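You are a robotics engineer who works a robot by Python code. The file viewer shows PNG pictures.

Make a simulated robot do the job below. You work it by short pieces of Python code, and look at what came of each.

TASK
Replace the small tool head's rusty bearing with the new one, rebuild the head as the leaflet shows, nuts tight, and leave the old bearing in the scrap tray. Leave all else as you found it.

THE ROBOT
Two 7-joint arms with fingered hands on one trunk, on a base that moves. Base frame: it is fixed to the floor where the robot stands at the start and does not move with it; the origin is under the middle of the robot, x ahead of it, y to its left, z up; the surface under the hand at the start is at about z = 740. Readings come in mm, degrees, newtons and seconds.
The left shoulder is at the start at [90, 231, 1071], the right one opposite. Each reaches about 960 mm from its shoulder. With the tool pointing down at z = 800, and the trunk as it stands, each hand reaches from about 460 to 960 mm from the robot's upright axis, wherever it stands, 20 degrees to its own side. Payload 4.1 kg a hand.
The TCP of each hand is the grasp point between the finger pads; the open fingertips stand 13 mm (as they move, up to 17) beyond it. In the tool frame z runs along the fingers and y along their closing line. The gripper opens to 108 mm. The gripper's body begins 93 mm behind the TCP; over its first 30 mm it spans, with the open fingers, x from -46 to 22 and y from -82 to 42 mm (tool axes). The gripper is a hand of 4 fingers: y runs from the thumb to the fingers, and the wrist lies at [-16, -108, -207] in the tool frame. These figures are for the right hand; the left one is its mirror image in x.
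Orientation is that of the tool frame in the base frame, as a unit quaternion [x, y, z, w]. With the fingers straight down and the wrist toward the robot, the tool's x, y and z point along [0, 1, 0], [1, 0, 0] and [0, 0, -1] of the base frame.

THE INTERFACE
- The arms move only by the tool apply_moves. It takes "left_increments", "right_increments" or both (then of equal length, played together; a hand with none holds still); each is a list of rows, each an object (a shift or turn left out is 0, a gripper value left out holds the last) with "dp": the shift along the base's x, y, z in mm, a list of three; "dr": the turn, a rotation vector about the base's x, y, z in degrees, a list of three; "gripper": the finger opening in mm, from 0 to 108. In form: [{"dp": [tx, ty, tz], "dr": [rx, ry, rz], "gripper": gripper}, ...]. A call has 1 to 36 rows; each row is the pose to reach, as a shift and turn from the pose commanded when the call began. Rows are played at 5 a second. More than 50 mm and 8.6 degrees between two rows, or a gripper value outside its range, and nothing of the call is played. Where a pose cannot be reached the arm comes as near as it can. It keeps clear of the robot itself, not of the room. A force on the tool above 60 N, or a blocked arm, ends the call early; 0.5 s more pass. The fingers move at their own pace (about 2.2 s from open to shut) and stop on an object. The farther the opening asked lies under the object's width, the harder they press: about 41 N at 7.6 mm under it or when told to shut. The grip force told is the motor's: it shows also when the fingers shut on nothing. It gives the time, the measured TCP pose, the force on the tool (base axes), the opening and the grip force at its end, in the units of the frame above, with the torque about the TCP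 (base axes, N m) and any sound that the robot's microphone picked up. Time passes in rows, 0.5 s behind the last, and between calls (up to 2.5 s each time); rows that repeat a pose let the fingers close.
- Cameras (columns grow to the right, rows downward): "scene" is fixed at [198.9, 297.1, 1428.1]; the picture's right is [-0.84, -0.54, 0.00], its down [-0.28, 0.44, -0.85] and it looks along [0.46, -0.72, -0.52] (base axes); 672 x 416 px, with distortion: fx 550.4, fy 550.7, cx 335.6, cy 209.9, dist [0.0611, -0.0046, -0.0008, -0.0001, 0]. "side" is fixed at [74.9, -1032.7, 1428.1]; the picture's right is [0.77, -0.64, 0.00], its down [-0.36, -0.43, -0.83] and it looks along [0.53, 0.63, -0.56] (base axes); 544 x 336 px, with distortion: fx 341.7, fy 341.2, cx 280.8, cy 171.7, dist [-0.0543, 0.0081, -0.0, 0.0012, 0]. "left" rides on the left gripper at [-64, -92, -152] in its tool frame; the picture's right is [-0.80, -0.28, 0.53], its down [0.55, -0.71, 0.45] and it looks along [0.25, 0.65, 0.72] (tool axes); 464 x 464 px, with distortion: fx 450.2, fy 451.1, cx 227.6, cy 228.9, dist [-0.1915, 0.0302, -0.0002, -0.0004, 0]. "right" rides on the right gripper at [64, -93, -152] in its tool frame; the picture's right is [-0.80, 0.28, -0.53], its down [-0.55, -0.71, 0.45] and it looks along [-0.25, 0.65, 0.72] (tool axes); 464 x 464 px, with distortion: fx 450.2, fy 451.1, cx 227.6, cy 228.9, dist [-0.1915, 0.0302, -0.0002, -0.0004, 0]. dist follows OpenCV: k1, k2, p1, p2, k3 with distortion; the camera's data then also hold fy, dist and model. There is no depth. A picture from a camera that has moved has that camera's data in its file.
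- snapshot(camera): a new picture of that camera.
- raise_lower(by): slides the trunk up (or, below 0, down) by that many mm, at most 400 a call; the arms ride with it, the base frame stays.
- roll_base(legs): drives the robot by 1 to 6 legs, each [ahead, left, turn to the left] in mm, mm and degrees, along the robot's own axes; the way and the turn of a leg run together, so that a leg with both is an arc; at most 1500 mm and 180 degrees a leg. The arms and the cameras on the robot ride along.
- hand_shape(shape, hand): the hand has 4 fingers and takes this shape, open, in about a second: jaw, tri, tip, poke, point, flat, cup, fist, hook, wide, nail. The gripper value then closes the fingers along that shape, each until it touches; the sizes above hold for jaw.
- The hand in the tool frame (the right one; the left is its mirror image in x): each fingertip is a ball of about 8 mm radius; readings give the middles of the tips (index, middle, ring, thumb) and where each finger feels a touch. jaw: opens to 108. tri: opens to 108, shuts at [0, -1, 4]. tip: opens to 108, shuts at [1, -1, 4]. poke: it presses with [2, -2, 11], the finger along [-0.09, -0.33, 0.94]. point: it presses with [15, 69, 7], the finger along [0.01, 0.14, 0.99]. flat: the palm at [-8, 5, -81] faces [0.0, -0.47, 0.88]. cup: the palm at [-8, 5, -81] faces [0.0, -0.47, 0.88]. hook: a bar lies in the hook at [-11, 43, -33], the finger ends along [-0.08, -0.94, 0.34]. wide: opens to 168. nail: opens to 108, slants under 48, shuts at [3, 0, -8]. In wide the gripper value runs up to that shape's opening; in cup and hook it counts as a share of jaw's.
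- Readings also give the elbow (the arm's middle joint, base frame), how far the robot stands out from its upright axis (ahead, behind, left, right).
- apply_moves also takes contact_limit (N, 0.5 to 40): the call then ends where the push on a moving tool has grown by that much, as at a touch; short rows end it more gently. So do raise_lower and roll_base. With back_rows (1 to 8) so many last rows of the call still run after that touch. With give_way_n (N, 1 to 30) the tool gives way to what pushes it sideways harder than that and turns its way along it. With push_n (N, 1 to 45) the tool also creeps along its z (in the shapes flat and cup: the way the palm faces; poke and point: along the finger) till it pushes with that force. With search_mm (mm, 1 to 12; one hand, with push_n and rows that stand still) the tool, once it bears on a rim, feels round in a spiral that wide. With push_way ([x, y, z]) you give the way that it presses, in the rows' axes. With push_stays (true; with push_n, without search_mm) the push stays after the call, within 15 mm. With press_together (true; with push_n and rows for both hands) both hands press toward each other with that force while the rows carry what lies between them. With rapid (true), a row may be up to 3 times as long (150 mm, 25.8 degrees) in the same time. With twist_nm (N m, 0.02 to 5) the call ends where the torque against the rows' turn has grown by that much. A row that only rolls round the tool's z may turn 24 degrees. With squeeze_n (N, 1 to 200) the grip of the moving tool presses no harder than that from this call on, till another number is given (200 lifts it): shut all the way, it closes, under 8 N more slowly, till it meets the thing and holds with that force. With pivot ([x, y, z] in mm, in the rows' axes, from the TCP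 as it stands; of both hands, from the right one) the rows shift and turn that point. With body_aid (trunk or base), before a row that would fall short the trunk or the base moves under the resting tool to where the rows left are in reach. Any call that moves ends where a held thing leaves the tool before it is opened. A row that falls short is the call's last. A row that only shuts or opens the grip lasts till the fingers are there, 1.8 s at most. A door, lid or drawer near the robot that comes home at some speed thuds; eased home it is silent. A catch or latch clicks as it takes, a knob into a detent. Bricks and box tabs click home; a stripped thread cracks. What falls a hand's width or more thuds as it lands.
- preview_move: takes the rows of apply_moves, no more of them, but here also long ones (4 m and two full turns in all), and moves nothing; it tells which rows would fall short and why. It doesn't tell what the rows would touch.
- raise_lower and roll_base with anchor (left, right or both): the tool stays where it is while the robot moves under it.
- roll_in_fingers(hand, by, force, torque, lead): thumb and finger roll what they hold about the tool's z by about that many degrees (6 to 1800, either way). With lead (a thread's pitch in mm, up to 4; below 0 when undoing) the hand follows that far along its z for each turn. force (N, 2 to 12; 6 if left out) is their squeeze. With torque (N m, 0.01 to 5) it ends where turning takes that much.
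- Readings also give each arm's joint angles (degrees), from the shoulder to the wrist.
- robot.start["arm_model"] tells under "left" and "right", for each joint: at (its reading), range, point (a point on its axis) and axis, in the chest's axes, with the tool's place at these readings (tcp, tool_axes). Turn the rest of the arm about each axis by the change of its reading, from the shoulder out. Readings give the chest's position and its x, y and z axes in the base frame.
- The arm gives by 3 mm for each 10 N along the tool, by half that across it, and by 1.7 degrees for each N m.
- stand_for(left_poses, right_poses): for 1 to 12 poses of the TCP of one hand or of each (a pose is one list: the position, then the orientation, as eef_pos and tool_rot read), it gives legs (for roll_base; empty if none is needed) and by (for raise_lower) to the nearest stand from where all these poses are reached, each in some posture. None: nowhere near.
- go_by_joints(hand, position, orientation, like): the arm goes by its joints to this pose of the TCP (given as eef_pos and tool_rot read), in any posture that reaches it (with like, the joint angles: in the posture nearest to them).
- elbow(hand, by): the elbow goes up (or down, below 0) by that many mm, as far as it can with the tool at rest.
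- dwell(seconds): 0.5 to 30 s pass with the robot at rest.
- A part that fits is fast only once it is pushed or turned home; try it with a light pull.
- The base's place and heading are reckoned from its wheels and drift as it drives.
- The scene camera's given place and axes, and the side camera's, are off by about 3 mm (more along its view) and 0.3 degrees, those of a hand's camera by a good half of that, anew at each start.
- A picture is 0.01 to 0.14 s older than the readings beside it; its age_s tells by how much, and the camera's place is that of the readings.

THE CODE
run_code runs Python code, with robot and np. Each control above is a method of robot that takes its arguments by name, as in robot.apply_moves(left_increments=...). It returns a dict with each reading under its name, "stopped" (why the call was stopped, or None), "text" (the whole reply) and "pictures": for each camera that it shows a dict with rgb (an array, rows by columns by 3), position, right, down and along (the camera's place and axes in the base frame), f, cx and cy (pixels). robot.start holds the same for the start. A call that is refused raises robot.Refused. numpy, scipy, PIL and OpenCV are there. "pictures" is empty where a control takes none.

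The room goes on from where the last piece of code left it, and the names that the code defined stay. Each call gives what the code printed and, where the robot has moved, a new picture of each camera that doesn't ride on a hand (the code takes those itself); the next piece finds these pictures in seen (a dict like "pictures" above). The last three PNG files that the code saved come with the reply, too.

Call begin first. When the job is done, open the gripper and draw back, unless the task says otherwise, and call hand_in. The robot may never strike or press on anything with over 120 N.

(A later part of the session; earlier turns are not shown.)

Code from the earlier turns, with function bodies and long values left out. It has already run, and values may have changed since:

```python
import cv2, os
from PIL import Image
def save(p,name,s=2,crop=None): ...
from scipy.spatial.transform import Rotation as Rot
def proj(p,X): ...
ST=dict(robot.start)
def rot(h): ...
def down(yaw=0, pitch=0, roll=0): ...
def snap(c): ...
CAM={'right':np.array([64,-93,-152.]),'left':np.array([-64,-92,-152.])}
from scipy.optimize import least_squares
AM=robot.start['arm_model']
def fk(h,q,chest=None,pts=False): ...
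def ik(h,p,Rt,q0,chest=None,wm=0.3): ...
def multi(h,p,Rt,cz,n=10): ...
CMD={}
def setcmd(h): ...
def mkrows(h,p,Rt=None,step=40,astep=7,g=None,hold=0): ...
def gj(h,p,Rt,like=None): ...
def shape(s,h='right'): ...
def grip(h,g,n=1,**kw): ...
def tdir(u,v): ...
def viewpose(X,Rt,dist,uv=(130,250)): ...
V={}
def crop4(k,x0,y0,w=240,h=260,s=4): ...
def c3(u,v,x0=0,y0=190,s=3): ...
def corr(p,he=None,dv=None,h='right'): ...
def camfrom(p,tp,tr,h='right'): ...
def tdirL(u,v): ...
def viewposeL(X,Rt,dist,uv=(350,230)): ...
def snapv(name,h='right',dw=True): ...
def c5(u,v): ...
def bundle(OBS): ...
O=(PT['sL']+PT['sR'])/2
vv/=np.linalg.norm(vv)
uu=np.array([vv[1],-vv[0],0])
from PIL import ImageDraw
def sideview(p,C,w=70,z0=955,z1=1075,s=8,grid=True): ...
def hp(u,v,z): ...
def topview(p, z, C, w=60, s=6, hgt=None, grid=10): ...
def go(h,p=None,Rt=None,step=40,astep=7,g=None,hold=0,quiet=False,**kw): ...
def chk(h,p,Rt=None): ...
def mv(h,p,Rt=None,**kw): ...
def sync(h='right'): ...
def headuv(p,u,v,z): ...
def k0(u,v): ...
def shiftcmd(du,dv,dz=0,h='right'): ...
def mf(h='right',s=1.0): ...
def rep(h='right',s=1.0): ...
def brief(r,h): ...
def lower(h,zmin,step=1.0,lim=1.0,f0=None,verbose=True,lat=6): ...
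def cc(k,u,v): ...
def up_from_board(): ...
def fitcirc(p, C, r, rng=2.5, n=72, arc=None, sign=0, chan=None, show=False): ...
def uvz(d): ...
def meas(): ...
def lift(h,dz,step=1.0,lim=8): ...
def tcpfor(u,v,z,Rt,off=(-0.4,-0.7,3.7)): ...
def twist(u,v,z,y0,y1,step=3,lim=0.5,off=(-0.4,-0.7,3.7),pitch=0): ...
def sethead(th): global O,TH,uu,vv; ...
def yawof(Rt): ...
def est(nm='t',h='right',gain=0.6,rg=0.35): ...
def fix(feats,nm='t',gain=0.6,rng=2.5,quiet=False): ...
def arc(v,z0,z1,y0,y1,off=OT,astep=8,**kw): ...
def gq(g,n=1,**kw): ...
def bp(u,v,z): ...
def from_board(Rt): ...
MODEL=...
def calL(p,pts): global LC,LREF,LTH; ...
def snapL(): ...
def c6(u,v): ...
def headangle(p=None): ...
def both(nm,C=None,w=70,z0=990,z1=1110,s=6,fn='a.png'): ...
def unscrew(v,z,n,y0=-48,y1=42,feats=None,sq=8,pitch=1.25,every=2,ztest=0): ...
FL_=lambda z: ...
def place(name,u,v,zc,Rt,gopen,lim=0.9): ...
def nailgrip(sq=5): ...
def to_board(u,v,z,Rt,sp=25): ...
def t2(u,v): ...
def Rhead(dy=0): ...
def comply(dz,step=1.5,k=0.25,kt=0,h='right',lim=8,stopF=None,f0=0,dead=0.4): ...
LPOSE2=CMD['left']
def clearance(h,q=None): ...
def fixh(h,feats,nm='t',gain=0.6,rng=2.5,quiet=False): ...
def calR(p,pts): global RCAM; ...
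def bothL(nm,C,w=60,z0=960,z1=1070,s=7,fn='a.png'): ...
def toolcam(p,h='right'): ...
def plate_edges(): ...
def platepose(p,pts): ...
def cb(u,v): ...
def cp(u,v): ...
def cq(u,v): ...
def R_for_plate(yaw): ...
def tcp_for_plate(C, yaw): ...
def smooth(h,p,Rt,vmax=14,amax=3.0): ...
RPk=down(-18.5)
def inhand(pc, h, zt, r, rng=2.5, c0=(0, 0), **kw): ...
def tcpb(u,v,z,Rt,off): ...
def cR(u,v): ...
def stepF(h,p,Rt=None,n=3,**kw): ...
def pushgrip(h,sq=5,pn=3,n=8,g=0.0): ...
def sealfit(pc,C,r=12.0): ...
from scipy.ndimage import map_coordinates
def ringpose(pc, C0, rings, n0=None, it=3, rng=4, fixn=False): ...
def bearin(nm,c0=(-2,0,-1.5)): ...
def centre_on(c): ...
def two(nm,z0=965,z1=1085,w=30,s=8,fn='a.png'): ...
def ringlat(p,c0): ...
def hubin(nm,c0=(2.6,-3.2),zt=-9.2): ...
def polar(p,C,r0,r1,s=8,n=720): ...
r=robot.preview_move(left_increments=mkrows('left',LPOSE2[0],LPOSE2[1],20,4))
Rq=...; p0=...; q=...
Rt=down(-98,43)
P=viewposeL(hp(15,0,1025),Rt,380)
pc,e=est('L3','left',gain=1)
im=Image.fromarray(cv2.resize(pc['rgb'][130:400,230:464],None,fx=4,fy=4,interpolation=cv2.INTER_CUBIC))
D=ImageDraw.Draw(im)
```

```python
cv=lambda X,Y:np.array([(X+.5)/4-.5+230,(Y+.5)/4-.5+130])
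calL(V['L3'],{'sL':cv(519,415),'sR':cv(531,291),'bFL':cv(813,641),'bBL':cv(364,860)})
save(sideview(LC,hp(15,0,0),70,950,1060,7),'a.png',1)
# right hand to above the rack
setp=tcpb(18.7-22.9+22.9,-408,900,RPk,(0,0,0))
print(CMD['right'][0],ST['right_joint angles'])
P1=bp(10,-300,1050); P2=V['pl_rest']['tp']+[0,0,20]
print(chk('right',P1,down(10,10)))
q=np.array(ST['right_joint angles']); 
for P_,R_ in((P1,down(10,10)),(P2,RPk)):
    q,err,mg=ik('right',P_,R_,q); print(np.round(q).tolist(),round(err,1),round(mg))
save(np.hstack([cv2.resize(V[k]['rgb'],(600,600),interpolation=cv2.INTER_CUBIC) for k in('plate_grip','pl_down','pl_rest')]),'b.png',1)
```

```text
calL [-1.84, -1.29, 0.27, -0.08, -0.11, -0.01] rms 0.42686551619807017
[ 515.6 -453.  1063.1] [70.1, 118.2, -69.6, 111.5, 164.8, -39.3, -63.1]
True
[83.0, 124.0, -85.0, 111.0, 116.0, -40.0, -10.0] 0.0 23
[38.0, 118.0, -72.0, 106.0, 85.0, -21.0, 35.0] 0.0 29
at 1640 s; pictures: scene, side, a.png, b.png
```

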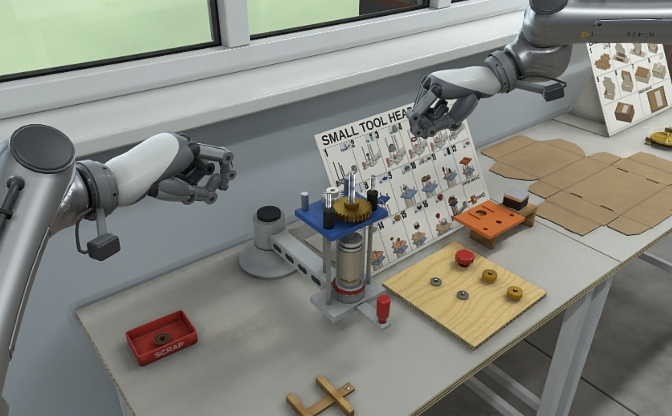

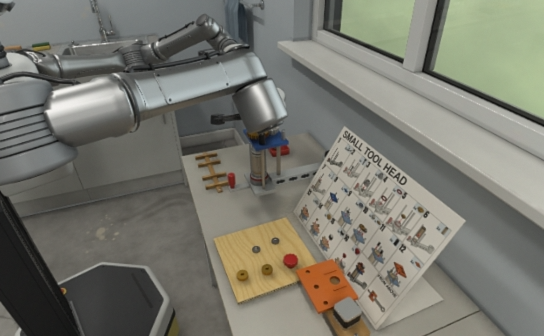

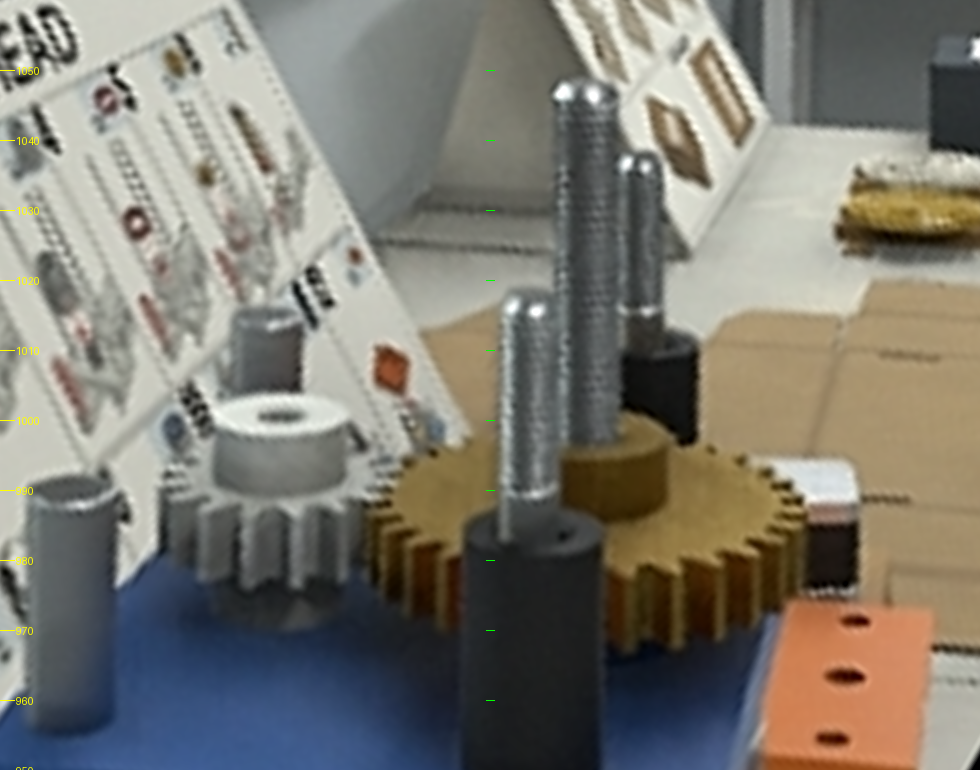

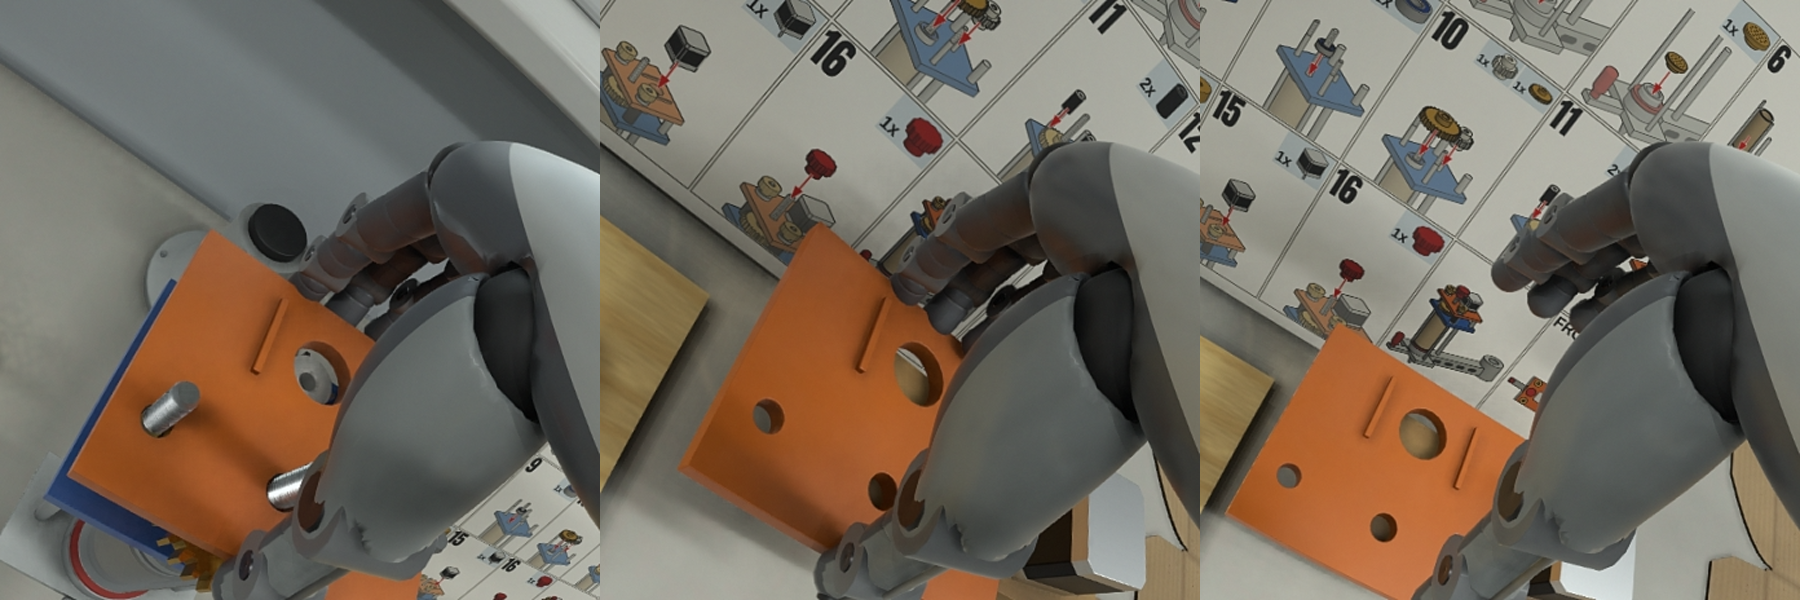

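```python
smooth('right',P1,down(10,10),vmax=25,amax=4.5)
shape('jaw'); 
smooth('right',P2,RPk,vmax=22,amax=4.5); print(ST['right_joint angles'])
r=grip('right',92,3); T=np.mean([np.array(robot.dwell(seconds=0.5)['right_fingertips']) for i in range(4)],0); print(np.round(T,1).tolist())
grip('right',108,1)
go('right',V['pl_rest']['tp']+[0,0,-35],RPk,step=10,hold=1,quiet=True)
pc,e=est('pa0',gain=1); print(e)
save(np.hstack([cv2.resize(pc['rgb'],(800,800),interpolation=cv2.INTER_CUBIC),topview(pc,802,bp(18.7,-408,0),80,5)]),'a.png',1)
```

```text
jaw 99.2 [[9.0, 56.9, 5.4], [-10.0, 53.2, 3.7], [-27.6, 53.5, 1.4], [-7.1, -56.4, 2.9]] None
[18.4, 120.0, -55.6, 106.6, 88.0, -16.6, 35.7]
grip->92: w=90.0 gf=0.0 F=[-0.6, 0.4, 0.6] tips=[[8.5, 53.2, 4.8], [-9.9, 54.3, 3.8], [-26.4, 54.8, -0.6], [-5.7, -53.7, 1.8]] {}
[[8.5, 53.2, 4.8], [-9.9, 54.3, 3.8], [-26.4, 54.8, -0.6], [-5.7, -53.7, 1.8]]
grip->108: w=104.3 gf=0.0 F=[0.2, -0.1, 0.6] tips=[[8.2, 60.6, 4.8], [-10.3, 61.8, 4.4], [-27.9, 61.7, -0.2], [-6.6, -60.4, 2.2]] {}
[-0.5 -0.2 -0.7]
at 1654 s; pictures: scene, side, a.png
```

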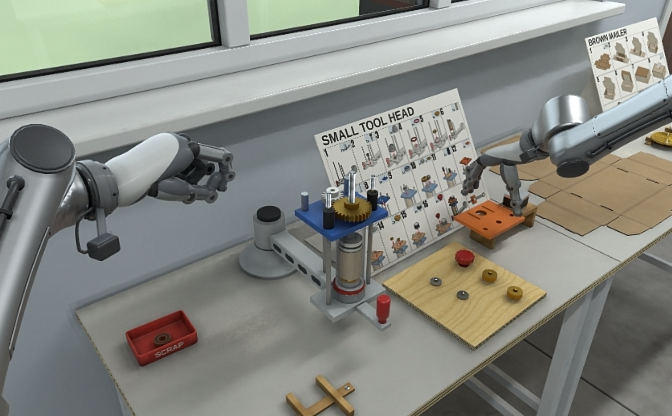

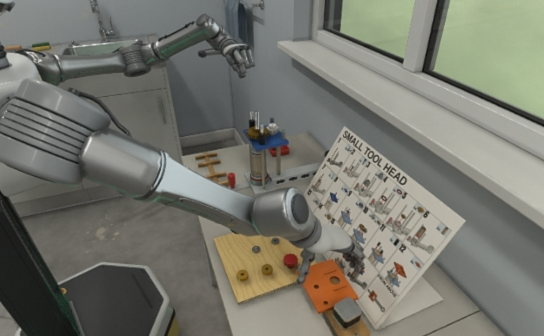

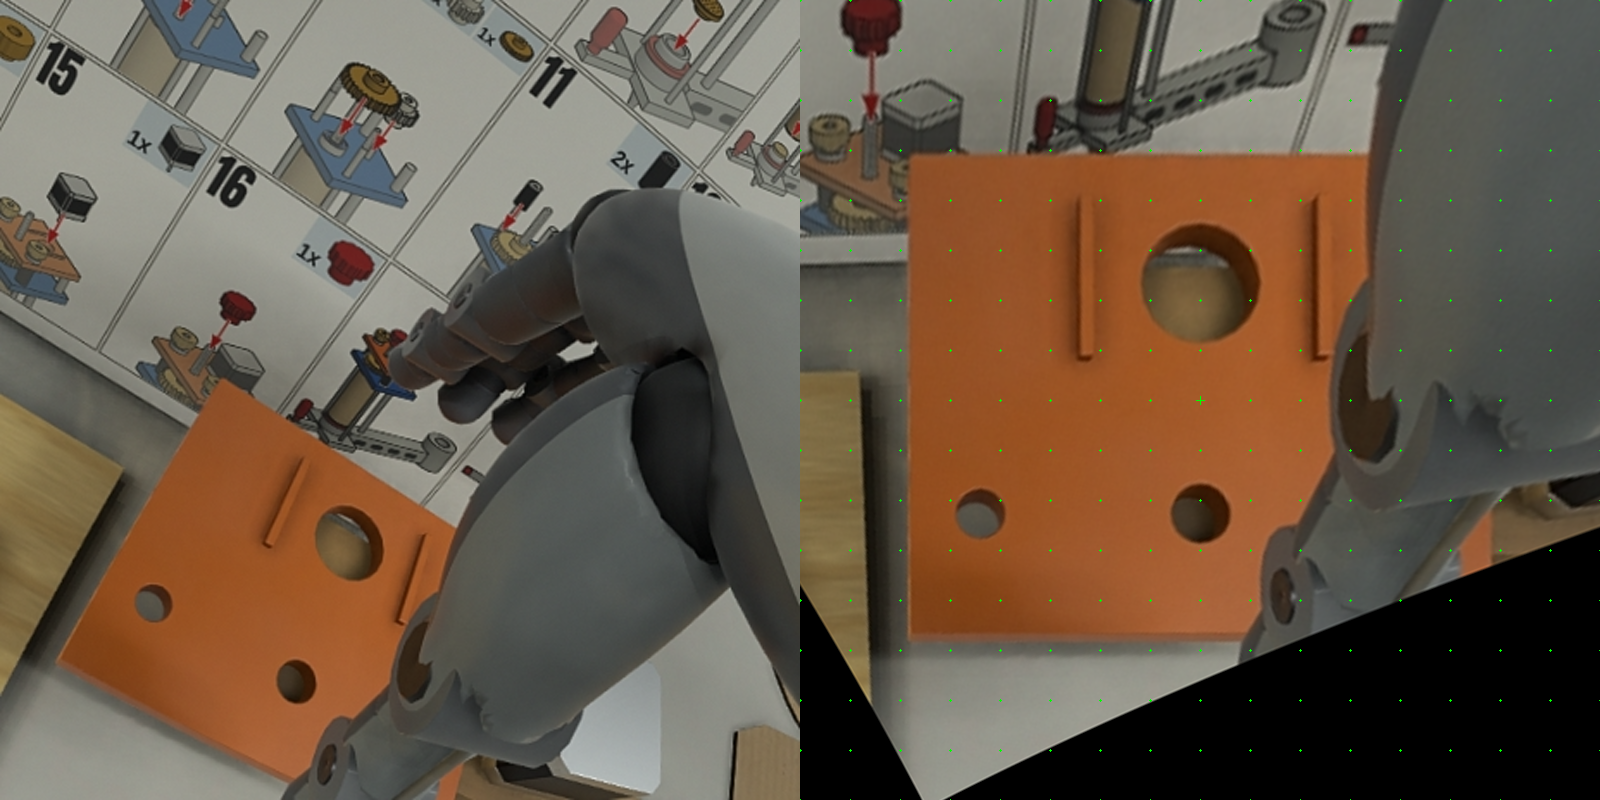

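```python
def line(a,b,n): 
    a=np.array(a,float);b=np.array(b,float); t=np.linspace(0.04,0.96,n)[:,None]; return a+(b-a)*t, np.tile((b-a)/np.linalg.norm(b-a),(n,1))
def circ(c,r,n,a0=0,a1=360):
    th=np.radians(np.linspace(a0,a1,n,endpoint=False)); return np.array(c,float)+np.c_[r*np.cos(th),r*np.sin(th),0*th], np.c_[-np.sin(th),np.cos(th),0*th]
def cat(parts): return np.vstack([p[0] for p in parts]),np.vstack([p[1] for p in parts])
PM=cat([line((71.7,58,0),(71.7,-30,0),40),line((-23.9,58,0),(71.7,58,0),40),line((-23.9,58,-8),(-23.9,-10,-8),30),circ((46,0,0),11.8,50),circ((0,44,0),5,24),circ((0,0,0),5.8,24)])
def Hrot(): return Rot.from_matrix(np.c_[uu,vv,[0,0,1]])
def edgefit(pc,M,t0,R0_,rngs=(6,3,2,1.5),mask=None,draw=None,prior=None):
    im=cv2.GaussianBlur(pc['rgb'].astype('f4'),(0,0),0.6); Pm,Tm=M; x=np.zeros(6)
    W=lambda x,P_: t0+x[:3]+(Rot.from_rotvec(np.radians(x[3:]))*R0_).apply(P_)
    for rng in rngs:
        a=proj(pc,W(x,Pm)); t=proj(pc,W(x,Pm+0.2*Tm))-a; n=np.c_[t[:,1],-t[:,0]]; n/=np.linalg.norm(n,axis=1)[:,None]
        s=np.arange(-rng,rng+.01,0.1); P_=a[:,None]+s[None,:,None]*n[:,None]
        pr=np.stack([map_coordinates(im[...,j],[P_[...,1],P_[...,0]],order=3,prefilter=False) for j in range(3)],-1)
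        g=np.linalg.norm(np.gradient(pr,axis=1),axis=2); i=g.argmax(1); ok=(g.max(1)>0.5)&(i>0)&(i<len(s)-1)&(a.min(1)>3)&(a.max(1)<460)
        if mask is not None: ok&=mask(pr)
        q=a+s[i][:,None]*n
        f=lambda x: np.r_[np.sum((proj(pc,W(x,Pm))-q)*n,1)[ok],[] if prior is None else x*np.array(prior)]
        sol=least_squares(f,x,loss='cauchy',f_scale=0.3); x=sol.x
    if draw:
        I=Image.fromarray(cv2.resize(pc['rgb'],None,fx=2,fy=2,interpolation=cv2.INTER_CUBIC)); D=ImageDraw.Draw(I)
        for (X,Y),o in zip(proj(pc,W(x,Pm))*2+.5,ok): D.ellipse([X-1,Y-1,X+1,Y+1],fill=(0,255,0) if o else (0,0,255))
        I.save(draw)
    return t0+x[:3],Rot.from_rotvec(np.radians(x[3:]))*R0_,(int(ok.sum()),round(float(np.median(np.abs(sol.fun))),2))
orange=lambda pr: ((pr[...,0]-pr[...,2])>45).any(1)
def platefit(nm,t0,R0_=None,**kw):
    pc=corr(V[nm]); t,Rq,q=edgefit(pc,PM,np.array(t0,float),Hrot() if R0_ is None else R0_,mask=orange,**kw)
    Ri=pc['tr'].inv()
    print(nm,'shaft hole uvz',np.round([(t-O)@uu,(t-O)@vv,t[2]],2).tolist(),'rot uvz',np.round((Hrot().inv()*Rq).as_rotvec(degrees=True),2).tolist(),'in tool',np.round(Ri.apply(t-pc['tp']),2).tolist(),q)
    return t,Rq
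tP,RPl=platefit('pa0',bp(-4,-408,802),draw='a.png')
_=platefit('pl_rest',bp(-4,-408,802)); _=platefit('plate_grip',hp(0,0,1008))
```

```text
pa0 shaft hole uvz [-5.25, -407.13, 802.25] rot uvz [-0.07, -0.07, -0.02] in tool [-7.8, -22.5, 42.96] (207, 0.2)
pl_rest shaft hole uvz [-6.04, -406.89, 802.64] rot uvz [-0.33, 0.45, -0.39] in tool [-7.67, -23.78, 78.26] (205, 0.19)
plate_grip shaft hole uvz [-1.57, 0.62, 1008.4] rot uvz [-0.27, 0.2, -0.17] in tool [-7.38, -24.47, -1.3] (155, 0.2)
at 1654 s; pictures: a.png
```

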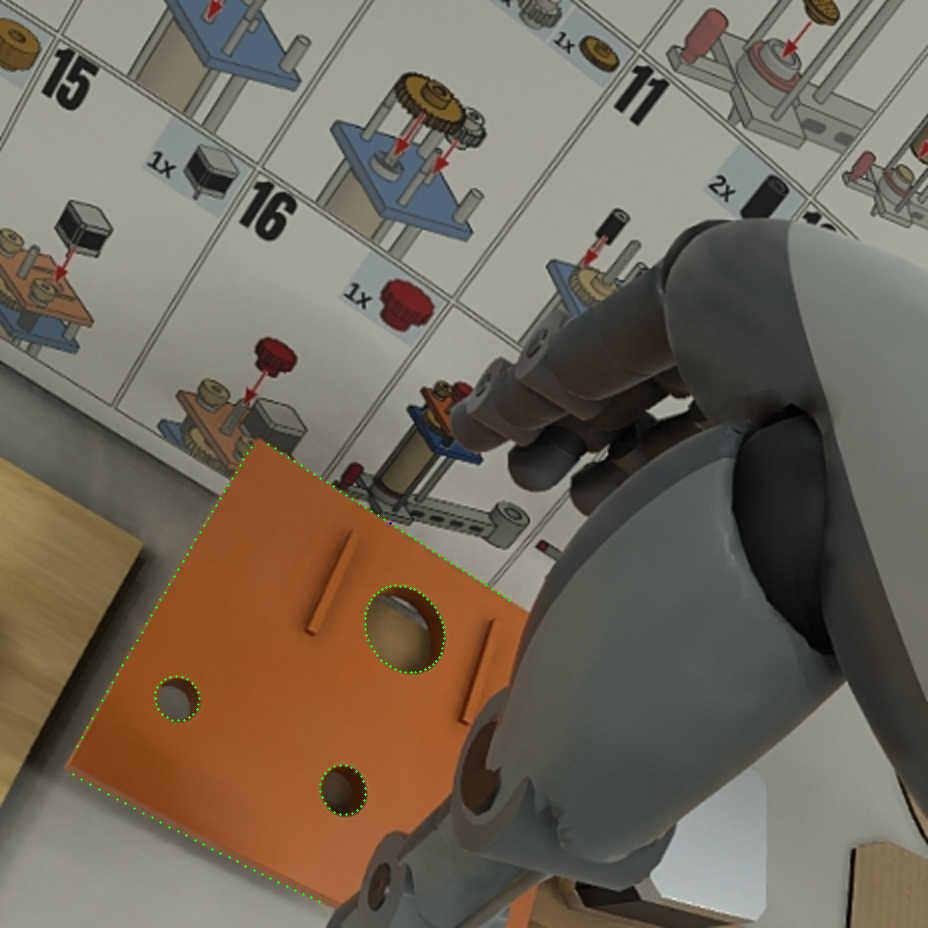

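```python
RPt=Rhead()*Rot.from_euler('y',6,degrees=True)
def plate_tcp(t,Rq,dz=0): return t+Rq.apply([24,0,0])-Rhead().apply([-8,0.3,-0.8])+[0,0,dz]
go('right',plate_tcp(tP,RPl,20),RPt,step=6,astep=2,hold=1,quiet=True)
pc,e=est('pa1',gain=0.6); tP,RPl=platefit('pa1',tP); print(e)
go('right',plate_tcp(tP,RPl,0),RPt,step=4,hold=1,quiet=True,contact_limit=1.5)
pc,e=est('pa2',gain=0.4); tP,RPl=platefit('pa2',tP,draw='a.png'); print(e); rep()
print('to go',uvz(plate_tcp(tP,RPl,0)-CMD['right'][0]), ST['right_joint angles'])
```

```text
pa1 shaft hole uvz [-5.31, -407.18, 801.55] rot uvz [0.13, -0.11, -0.02] in tool [-9.84, -23.97, 18.91] (200, 0.11)
[ 0.2 -0.5 -0.2]
pa2 shaft hole uvz [-5.44, -407.24, 801.37] rot uvz [0.25, -0.13, -0.02] in tool [-8.32, -23.9, -0.95] (173, 0.12)
[0.4 0.7 1.2]
meanF uvz [-0.21, -0.1, -0.15] w 104.3 gf 0.1 touch None
to go [-0.2 -0.4 -0.7] [14.6, 109.4, -59.1, 100.6, 82.6, -8.1, 38.3]
at 1660 s; pictures: scene, side, a.png
```

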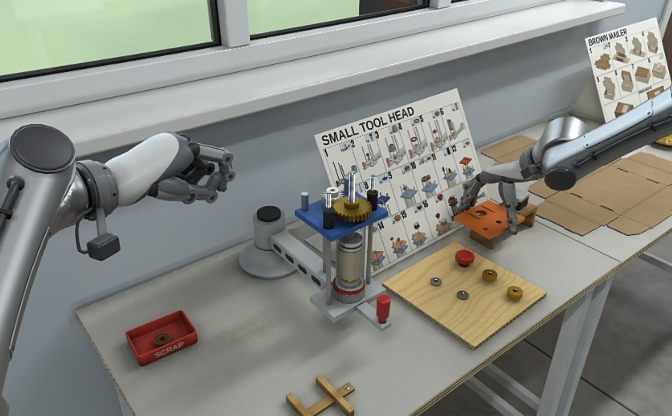

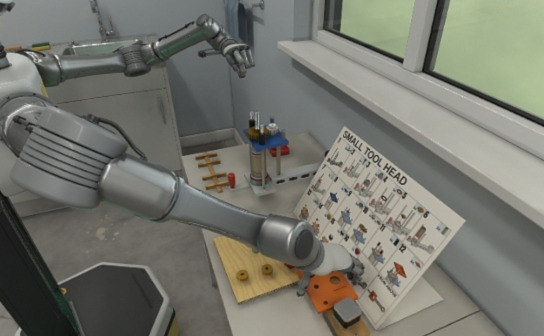

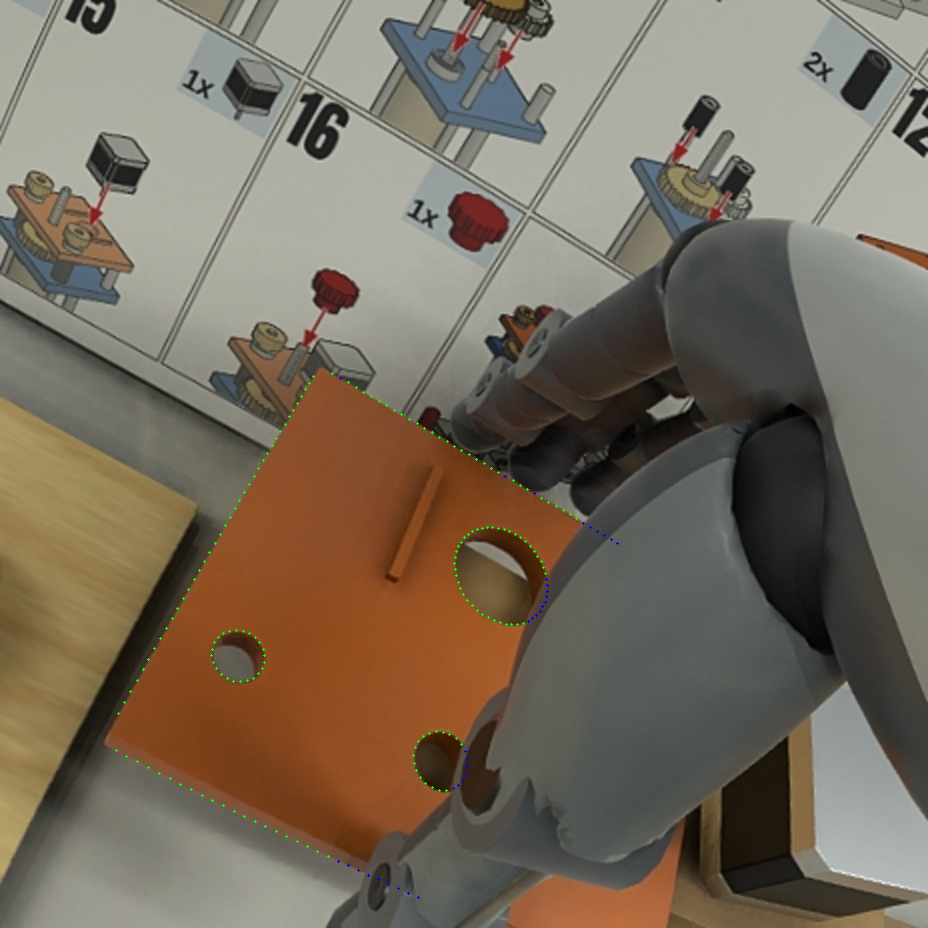

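```python
go('right',plate_tcp(tP,RPl,0),RPt,quiet=True,hold=1)
snapv('pa3'); tP,RPl=platefit('pa3',tP)
grip('right',0,4,squeeze_n=18); rep()
def inplate(nm='t',draw=None):
    global PIN_T,PIN_R
    snapv(nm); p,Rq=CMD['right']; t,Rp=platefit(nm,p+Rq.apply(PIN_T),Rq*PIN_R,draw=draw)
    PIN_T=Rq.inv().apply(t-p); PIN_R=Rq.inv()*Rp
    to=[np.round(PIN_R.inv().apply(np.array(x)-PIN_T),1).tolist() if x else None for x in ST['right_fingertips']]
    print('   tips in plate',to,'w',ST['right_gripper_width'],'gf',ST['right_gripper_force']); return t,Rp
PIN_T=CMD['right'][1].inv().apply(tP-CMD['right'][0]); PIN_R=CMD['right'][1].inv()*RPl
inplate('pa4')
lift('right',6,1.5); rep(); inplate('pa5',draw='a.png')
```

```text
pa3 shaft hole uvz [-5.65, -407.63, 800.68] rot uvz [0.21, -0.19, 0.01] in tool [-8.34, -23.9, -0.93] (174, 0.15)
grip->0: w=89.1 gf=18.2 F=[-0.3, 0.3, -0.2] tips=[[8.7, 52.2, 4.2], [-10.3, 52.7, 3.5], [-27.8, 52.9, -0.1], [-6.0, -54.1, 2.1]] {'right_touch': [[9.2, 47.3, 3.9], [-10.0, 46.9, 4.0], [-27.7, 47.5, 0.0], [-6.0, -48.4, 1.2]]}
meanF uvz [-0.45, -0.23, 0.28] w 89.1 gf 17.4 touch [[9.5, 46.9, 3.9], [-9.9, 46.8, 3.8], [-27.2, 47.4, -0.1], [-6.1, -48.5, 1.2]]
pa4 shaft hole uvz [-5.53, -407.31, 801.14] rot uvz [0.21, -0.05, -0.03] in tool [-7.96, -23.78, -1.35] (180, 0.11)
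   tips in plate [[76.0, 17.2, -3.9], [76.5, -1.8, -5.1], [76.7, -19.6, -3.3], [-30.3, 2.3, -3.2]] w 89.0 gf 18.4
802.1:(-0.3,-0.1,-2.1) 803.6:(0.5,0.2,-2.0) 805.1:(0.1,0.1,-2.2) 806.6:(-0.1,-0.2,-2.4)
meanF uvz [-0.16, -0.15, -2.24] w 89.1 gf 17.8 touch [[9.0, 47.9, 4.3], [-10.8, 47.1, 4.0], [-26.5, 46.7, 0.8], [-5.8, -48.8, 1.2]]
pa5 shaft hole uvz [-5.5, -407.35, 806.96] rot uvz [0.86, 0.08, -0.04] in tool [-8.02, -23.76, -1.18] (181, 0.11)
   tips in plate [[76.0, 17.2, -3.8], [76.5, -1.8, -4.8], [77.3, -18.6, -2.7], [-30.3, 2.3, -3.1]] w 89.1 gf 18.1
at 1671 s; pictures: scene, side, a.png
```

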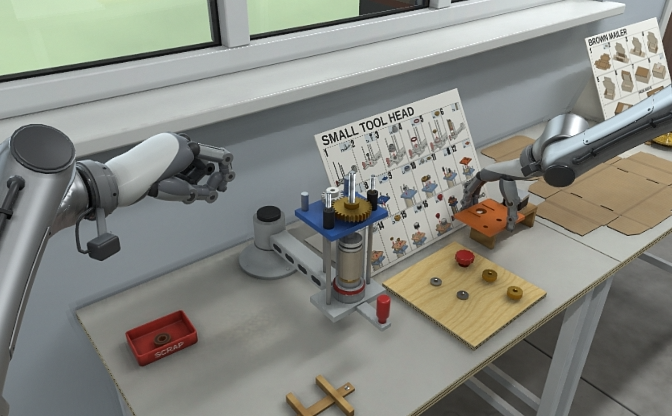

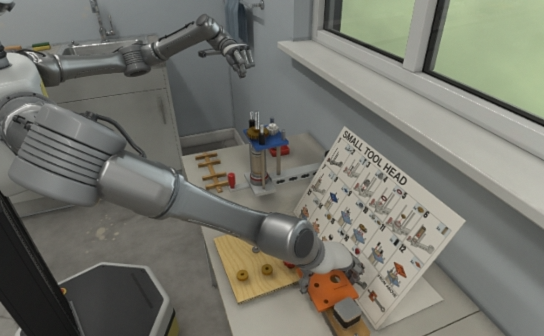

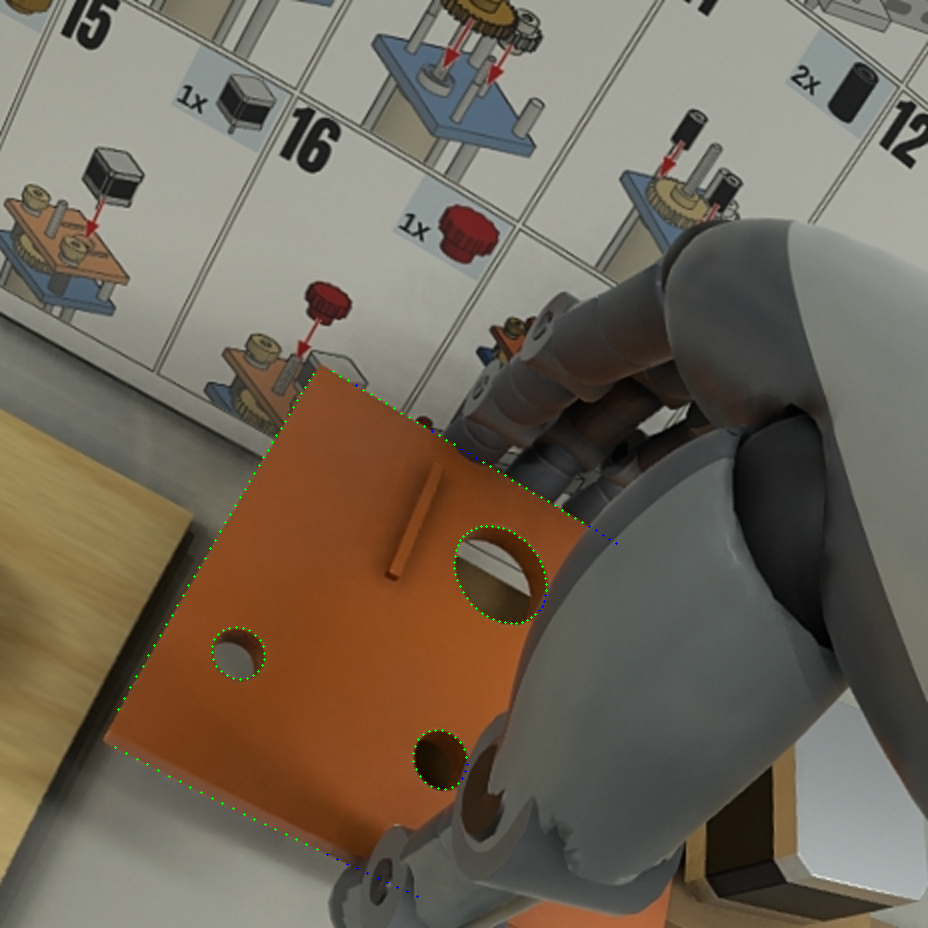

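```python
def plate_to(u,v,z,yaw=0):
    Rp=Rot.from_euler('z',yaw,degrees=True)*Hrot(); Rq=Rp*PIN_R.inv(); return hp(u,v,z)-Rq.apply(PIN_T),Rq
smooth('right',CMD['right'][0]+[0,0,60],CMD['right'][1],vmax=12)
t,Rp=inplate()
assert np.linalg.norm((Hrot().inv()*Rp).as_rotvec(degrees=True))<3
smooth('right',*plate_to(-20,-200,1070),vmax=20)
t,Rp=inplate()
smooth('right',*plate_to(1,-1.5,1070),vmax=16)
print(ST['right_joint angles'])
pc,e=est(gain=0.8); print(e)
t,Rp=inplate('pb0',draw='b.png')
b=snapL(); V['Lpb0']=b
def twoR(nm,C,z0,z1,w=40,s=8,fn='a.png',extra=None):
    a=corr(V[nm]); b=V['L'+nm]; out=[]
    for p in (b,a):
        d=C-p['position']; d[2]=0; d/=np.linalg.norm(d); rx=np.array([d[1],-d[0],0]); print('right uv',np.round(uvz(rx)[:2],2).tolist(),end=' ')
        out.append(sideview(p,C,w,z0,z1,s))
    print(); save(np.hstack(out),fn,1)
twoR('pb0',hp(0,0,0),970,1090,w=60,s=6)
```

```text
t shaft hole uvz [-5.56, -407.37, 866.94] rot uvz [0.07, -0.08, -0.0] in tool [-8.05, -23.81, -1.16] (175, 0.11)
   tips in plate [[76.0, 17.2, -3.7], [76.5, -1.8, -5.0], [77.3, -18.6, -3.1], [-30.3, 2.4, -3.0]] w 89.0 gf 17.9
t shaft hole uvz [-19.83, -200.05, 1069.72] rot uvz [0.6, 0.01, 0.19] in tool [-8.13, -23.64, -0.89] (177, 0.11)
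   tips in plate [[75.9, 17.0, -3.6], [76.3, -2.0, -4.7], [77.1, -18.9, -2.6], [-30.5, 2.5, -2.7]] w 89.0 gf 17.9
[56.4, 76.8, -29.2, 128.2, 67.8, -96.8, 77.1]
[-0.8 -0.6  0.7]
pb0 shaft hole uvz [0.51, -2.3, 1070.37] rot uvz [-0.23, -0.16, 0.27] in tool [-8.24, -23.65, -0.72] (183, 0.11)
   tips in plate [[75.9, 16.9, -3.5], [76.3, -2.1, -4.7], [77.0, -18.9, -2.7], [-30.4, 2.7, -2.5]] w 89.0 gf 18.0
right uv [-0.99, -0.17] right uv [-0.63, -0.78]
at 1684 s; pictures: scene, side, b.png, a.png
```

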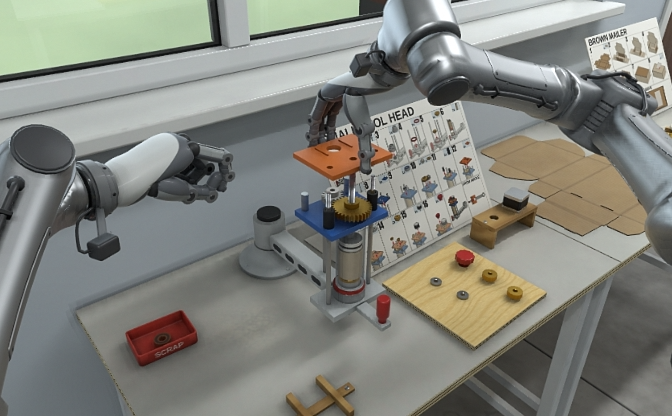

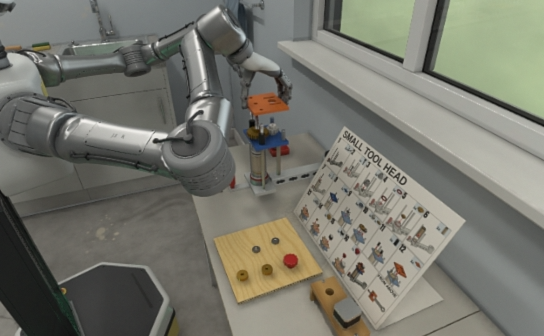

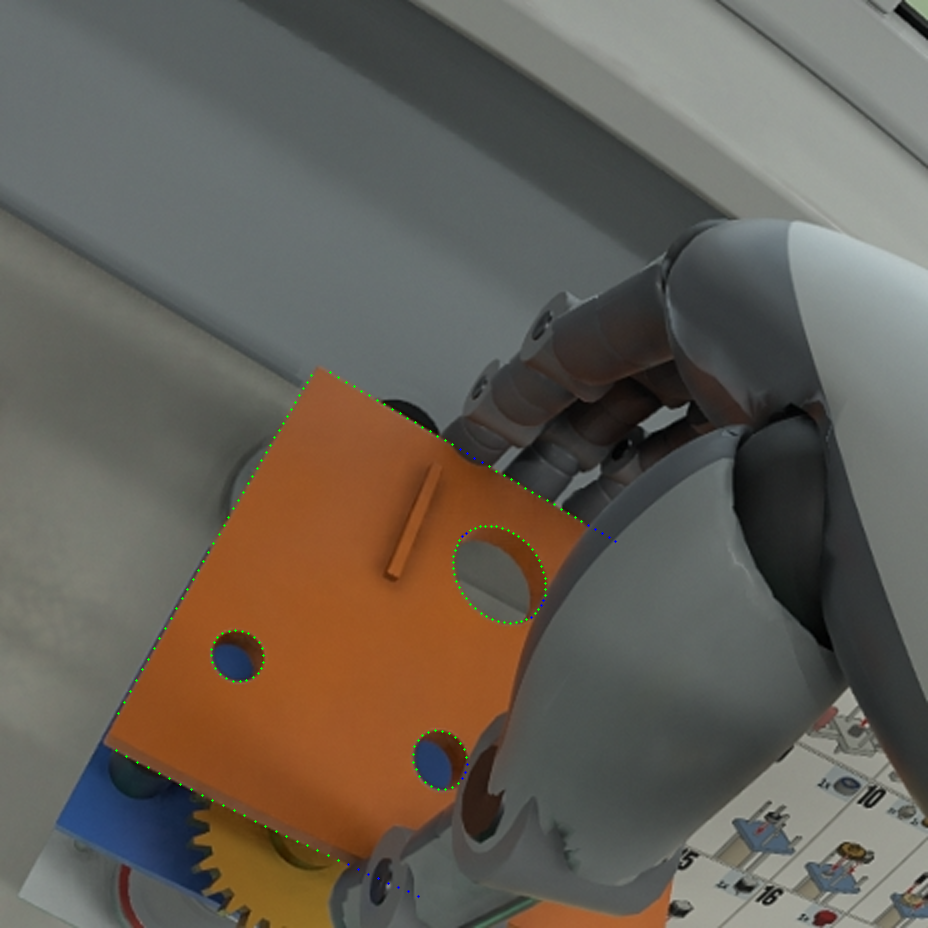

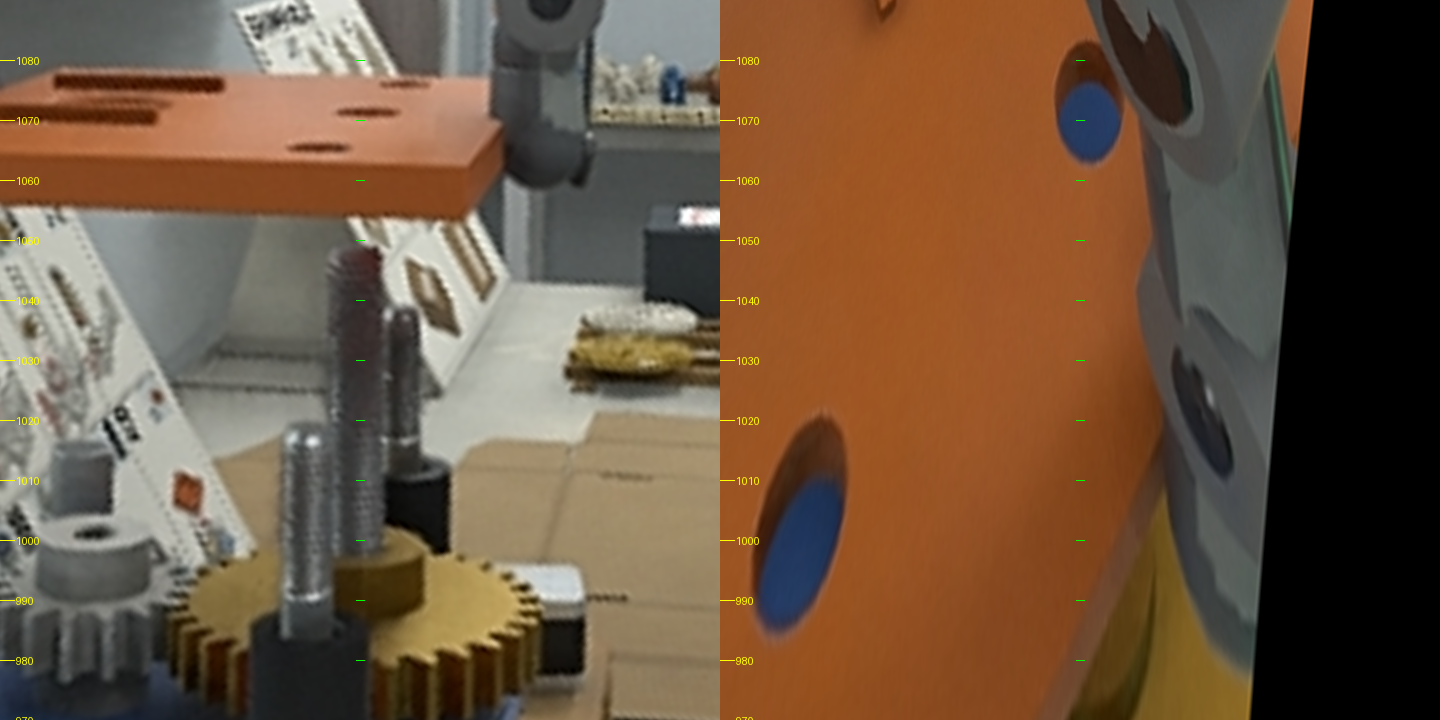

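```python
blue=lambda pr: ((pr[...,2]-pr[...,0])>25).any(1)&((pr[...,2]-pr[...,0])<12).any(1)
BM_R=cat([line((-24,58,0),(5,58,0),30),line((-24,58,-8),(-24,15,-8),30)])
pc=corr(V['pb0']); t,Rq,q=edgefit(pc,BM_R,hp(0,0,970),Hrot(),rngs=(6,3,2),mask=lambda pr: blue(pr)&~orange(pr),prior=[0,0,30,30,30,3],draw='b.png'); print('blue in right cam',uvz(t-O)[:2],q)
pcL=corr(V['gb5'],h='left'); BM_L=cat([line((-24,-58,0),(70,-58,0),40),line((-24,58,-8),(-24,-58,-8),40),line((72,-58,0),(72,-20,0),20)])
t2,Rq2,q=edgefit(pcL,BM_L,hp(0,0,970),Hrot(),rngs=(6,3,2),mask=blue,prior=[0,0,30,30,30,0.1]); print('blue in gb5',uvz(t2-O)[:2],(Hrot().inv()*Rq2).as_rotvec(degrees=True),q)
PM_L=cat([line((71.7,58,-8),(-23.9,58,-8),40),line((-23.9,58,0),(-23.9,58,-8),6),line((71.7,58,0),(71.7,58,-8),6),line((71.7,58,0),(71.7,-58,0),20),line((71.7,-58,0),(-20,-58,0),30),line((-23.9,58,-8),(-23.9,10,-8),15)])
t3,Rq3,q=edgefit(V['Lpb0'],PM_L,hp(0,-2,1071),Hrot(),rngs=(4,2,1.5),mask=orange,draw='a.png'); print('orange in LC',uvz(t3-O)[:2],t3[2],(Hrot().inv()*Rq3).as_rotvec(degrees=True),q)
```

```text
blue in right cam [ 0.1 -1.1] (39, 0.01)
blue in gb5 [-0.7  0.1] [ 0.   0.  -0.3] (66, 0.12)
orange in LC [ 0.3 -5.9] 1070.6981581813568 [-0.3 -0.3  0.6] (107, 0.12)
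at 1684 s; pictures: b.png, a.png
```

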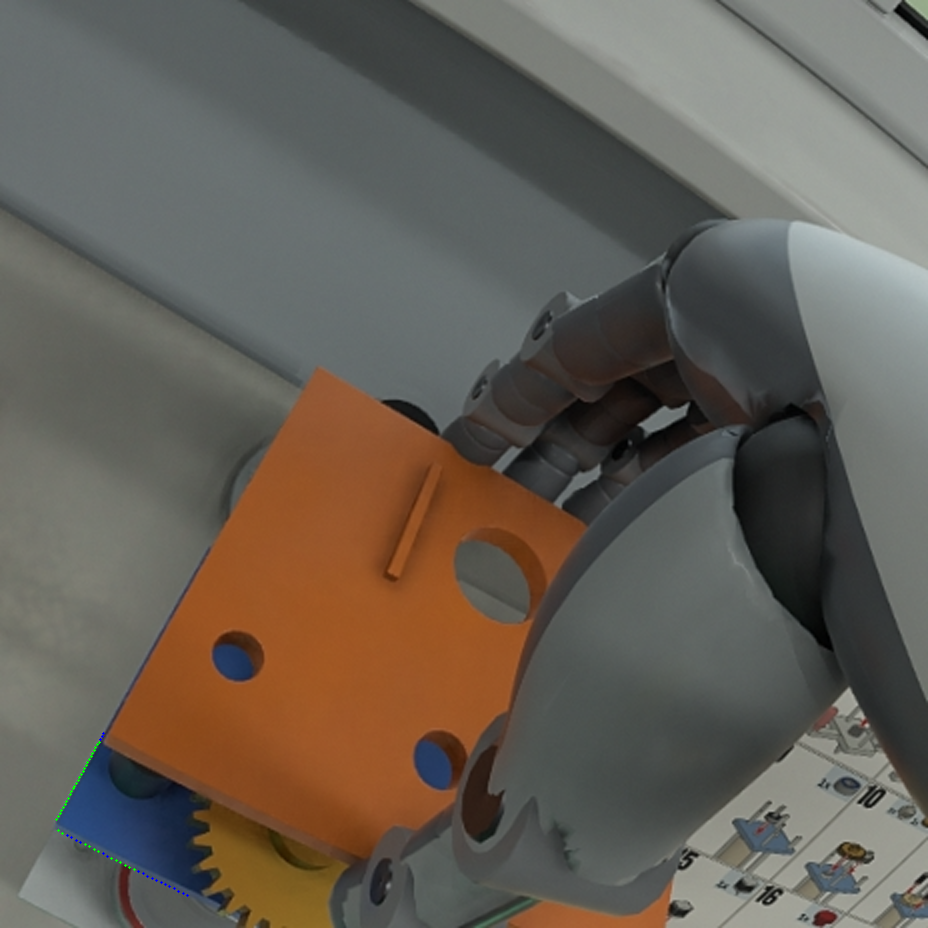

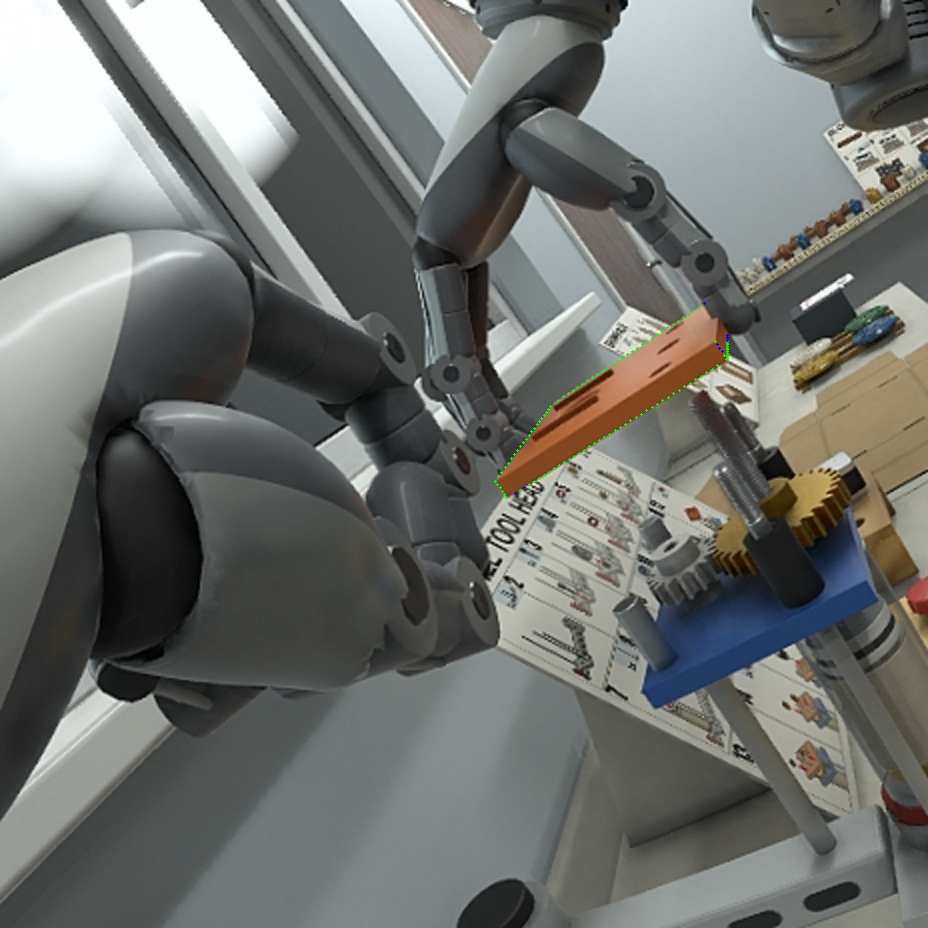

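```python
def plate_shift(du,dv,dz,dyaw=0,**kw):
    p,Rq=CMD['right']; t=p+Rq.apply(PIN_T); R2=Rot.from_euler('z',dyaw,degrees=True)*Rq
    go('right',t+uu*du+vv*dv+[0,0,dz]-R2.apply(PIN_T),R2,quiet=True,**kw)
def plate_look(nm,z0=970,z1=1080):
    t,Rp=inplate(nm); V['L'+nm]=snapL(); pc=corr(V[nm])
    tb,_,q=edgefit(pc,BM_R,hp(0,0,970),Hrot(),rngs=(6,3,2),mask=lambda pr: blue(pr)&~orange(pr),prior=[0,0,30,30,30,3]); print('   plate rel. blue (gb5 frame)',np.round(uvz(t-tb)[:2]+[-0.7,0.1],2).tolist(),q)
    save(np.hstack([sideview(V['L'+nm],hp(0,0,0),45,z0,z1,8),cv2.resize(pc['rgb'][170:464,20:314],(8*(z1-z0),)*2,interpolation=cv2.INTER_CUBIC)]),'a.png',1)
plate_shift(1.8,-1.1,-11,-0.4,step=4,hold=1)
plate_look('pb1')
```

```text
pb1 shaft hole uvz [2.18, -3.28, 1059.68] rot uvz [0.67, 0.13, -0.24] in tool [-8.09, -23.79, -1.02] (184, 0.11)
   tips in plate [[76.1, 16.9, -3.7], [76.5, -2.1, -4.6], [77.2, -19.0, -2.3], [-30.3, 2.5, -3.0]] w 89.0 gf 17.8
   plate rel. blue (gb5 frame) [1.15, -2.91] (36, 0.01)
at 1686 s; pictures: scene, side, a.png
```

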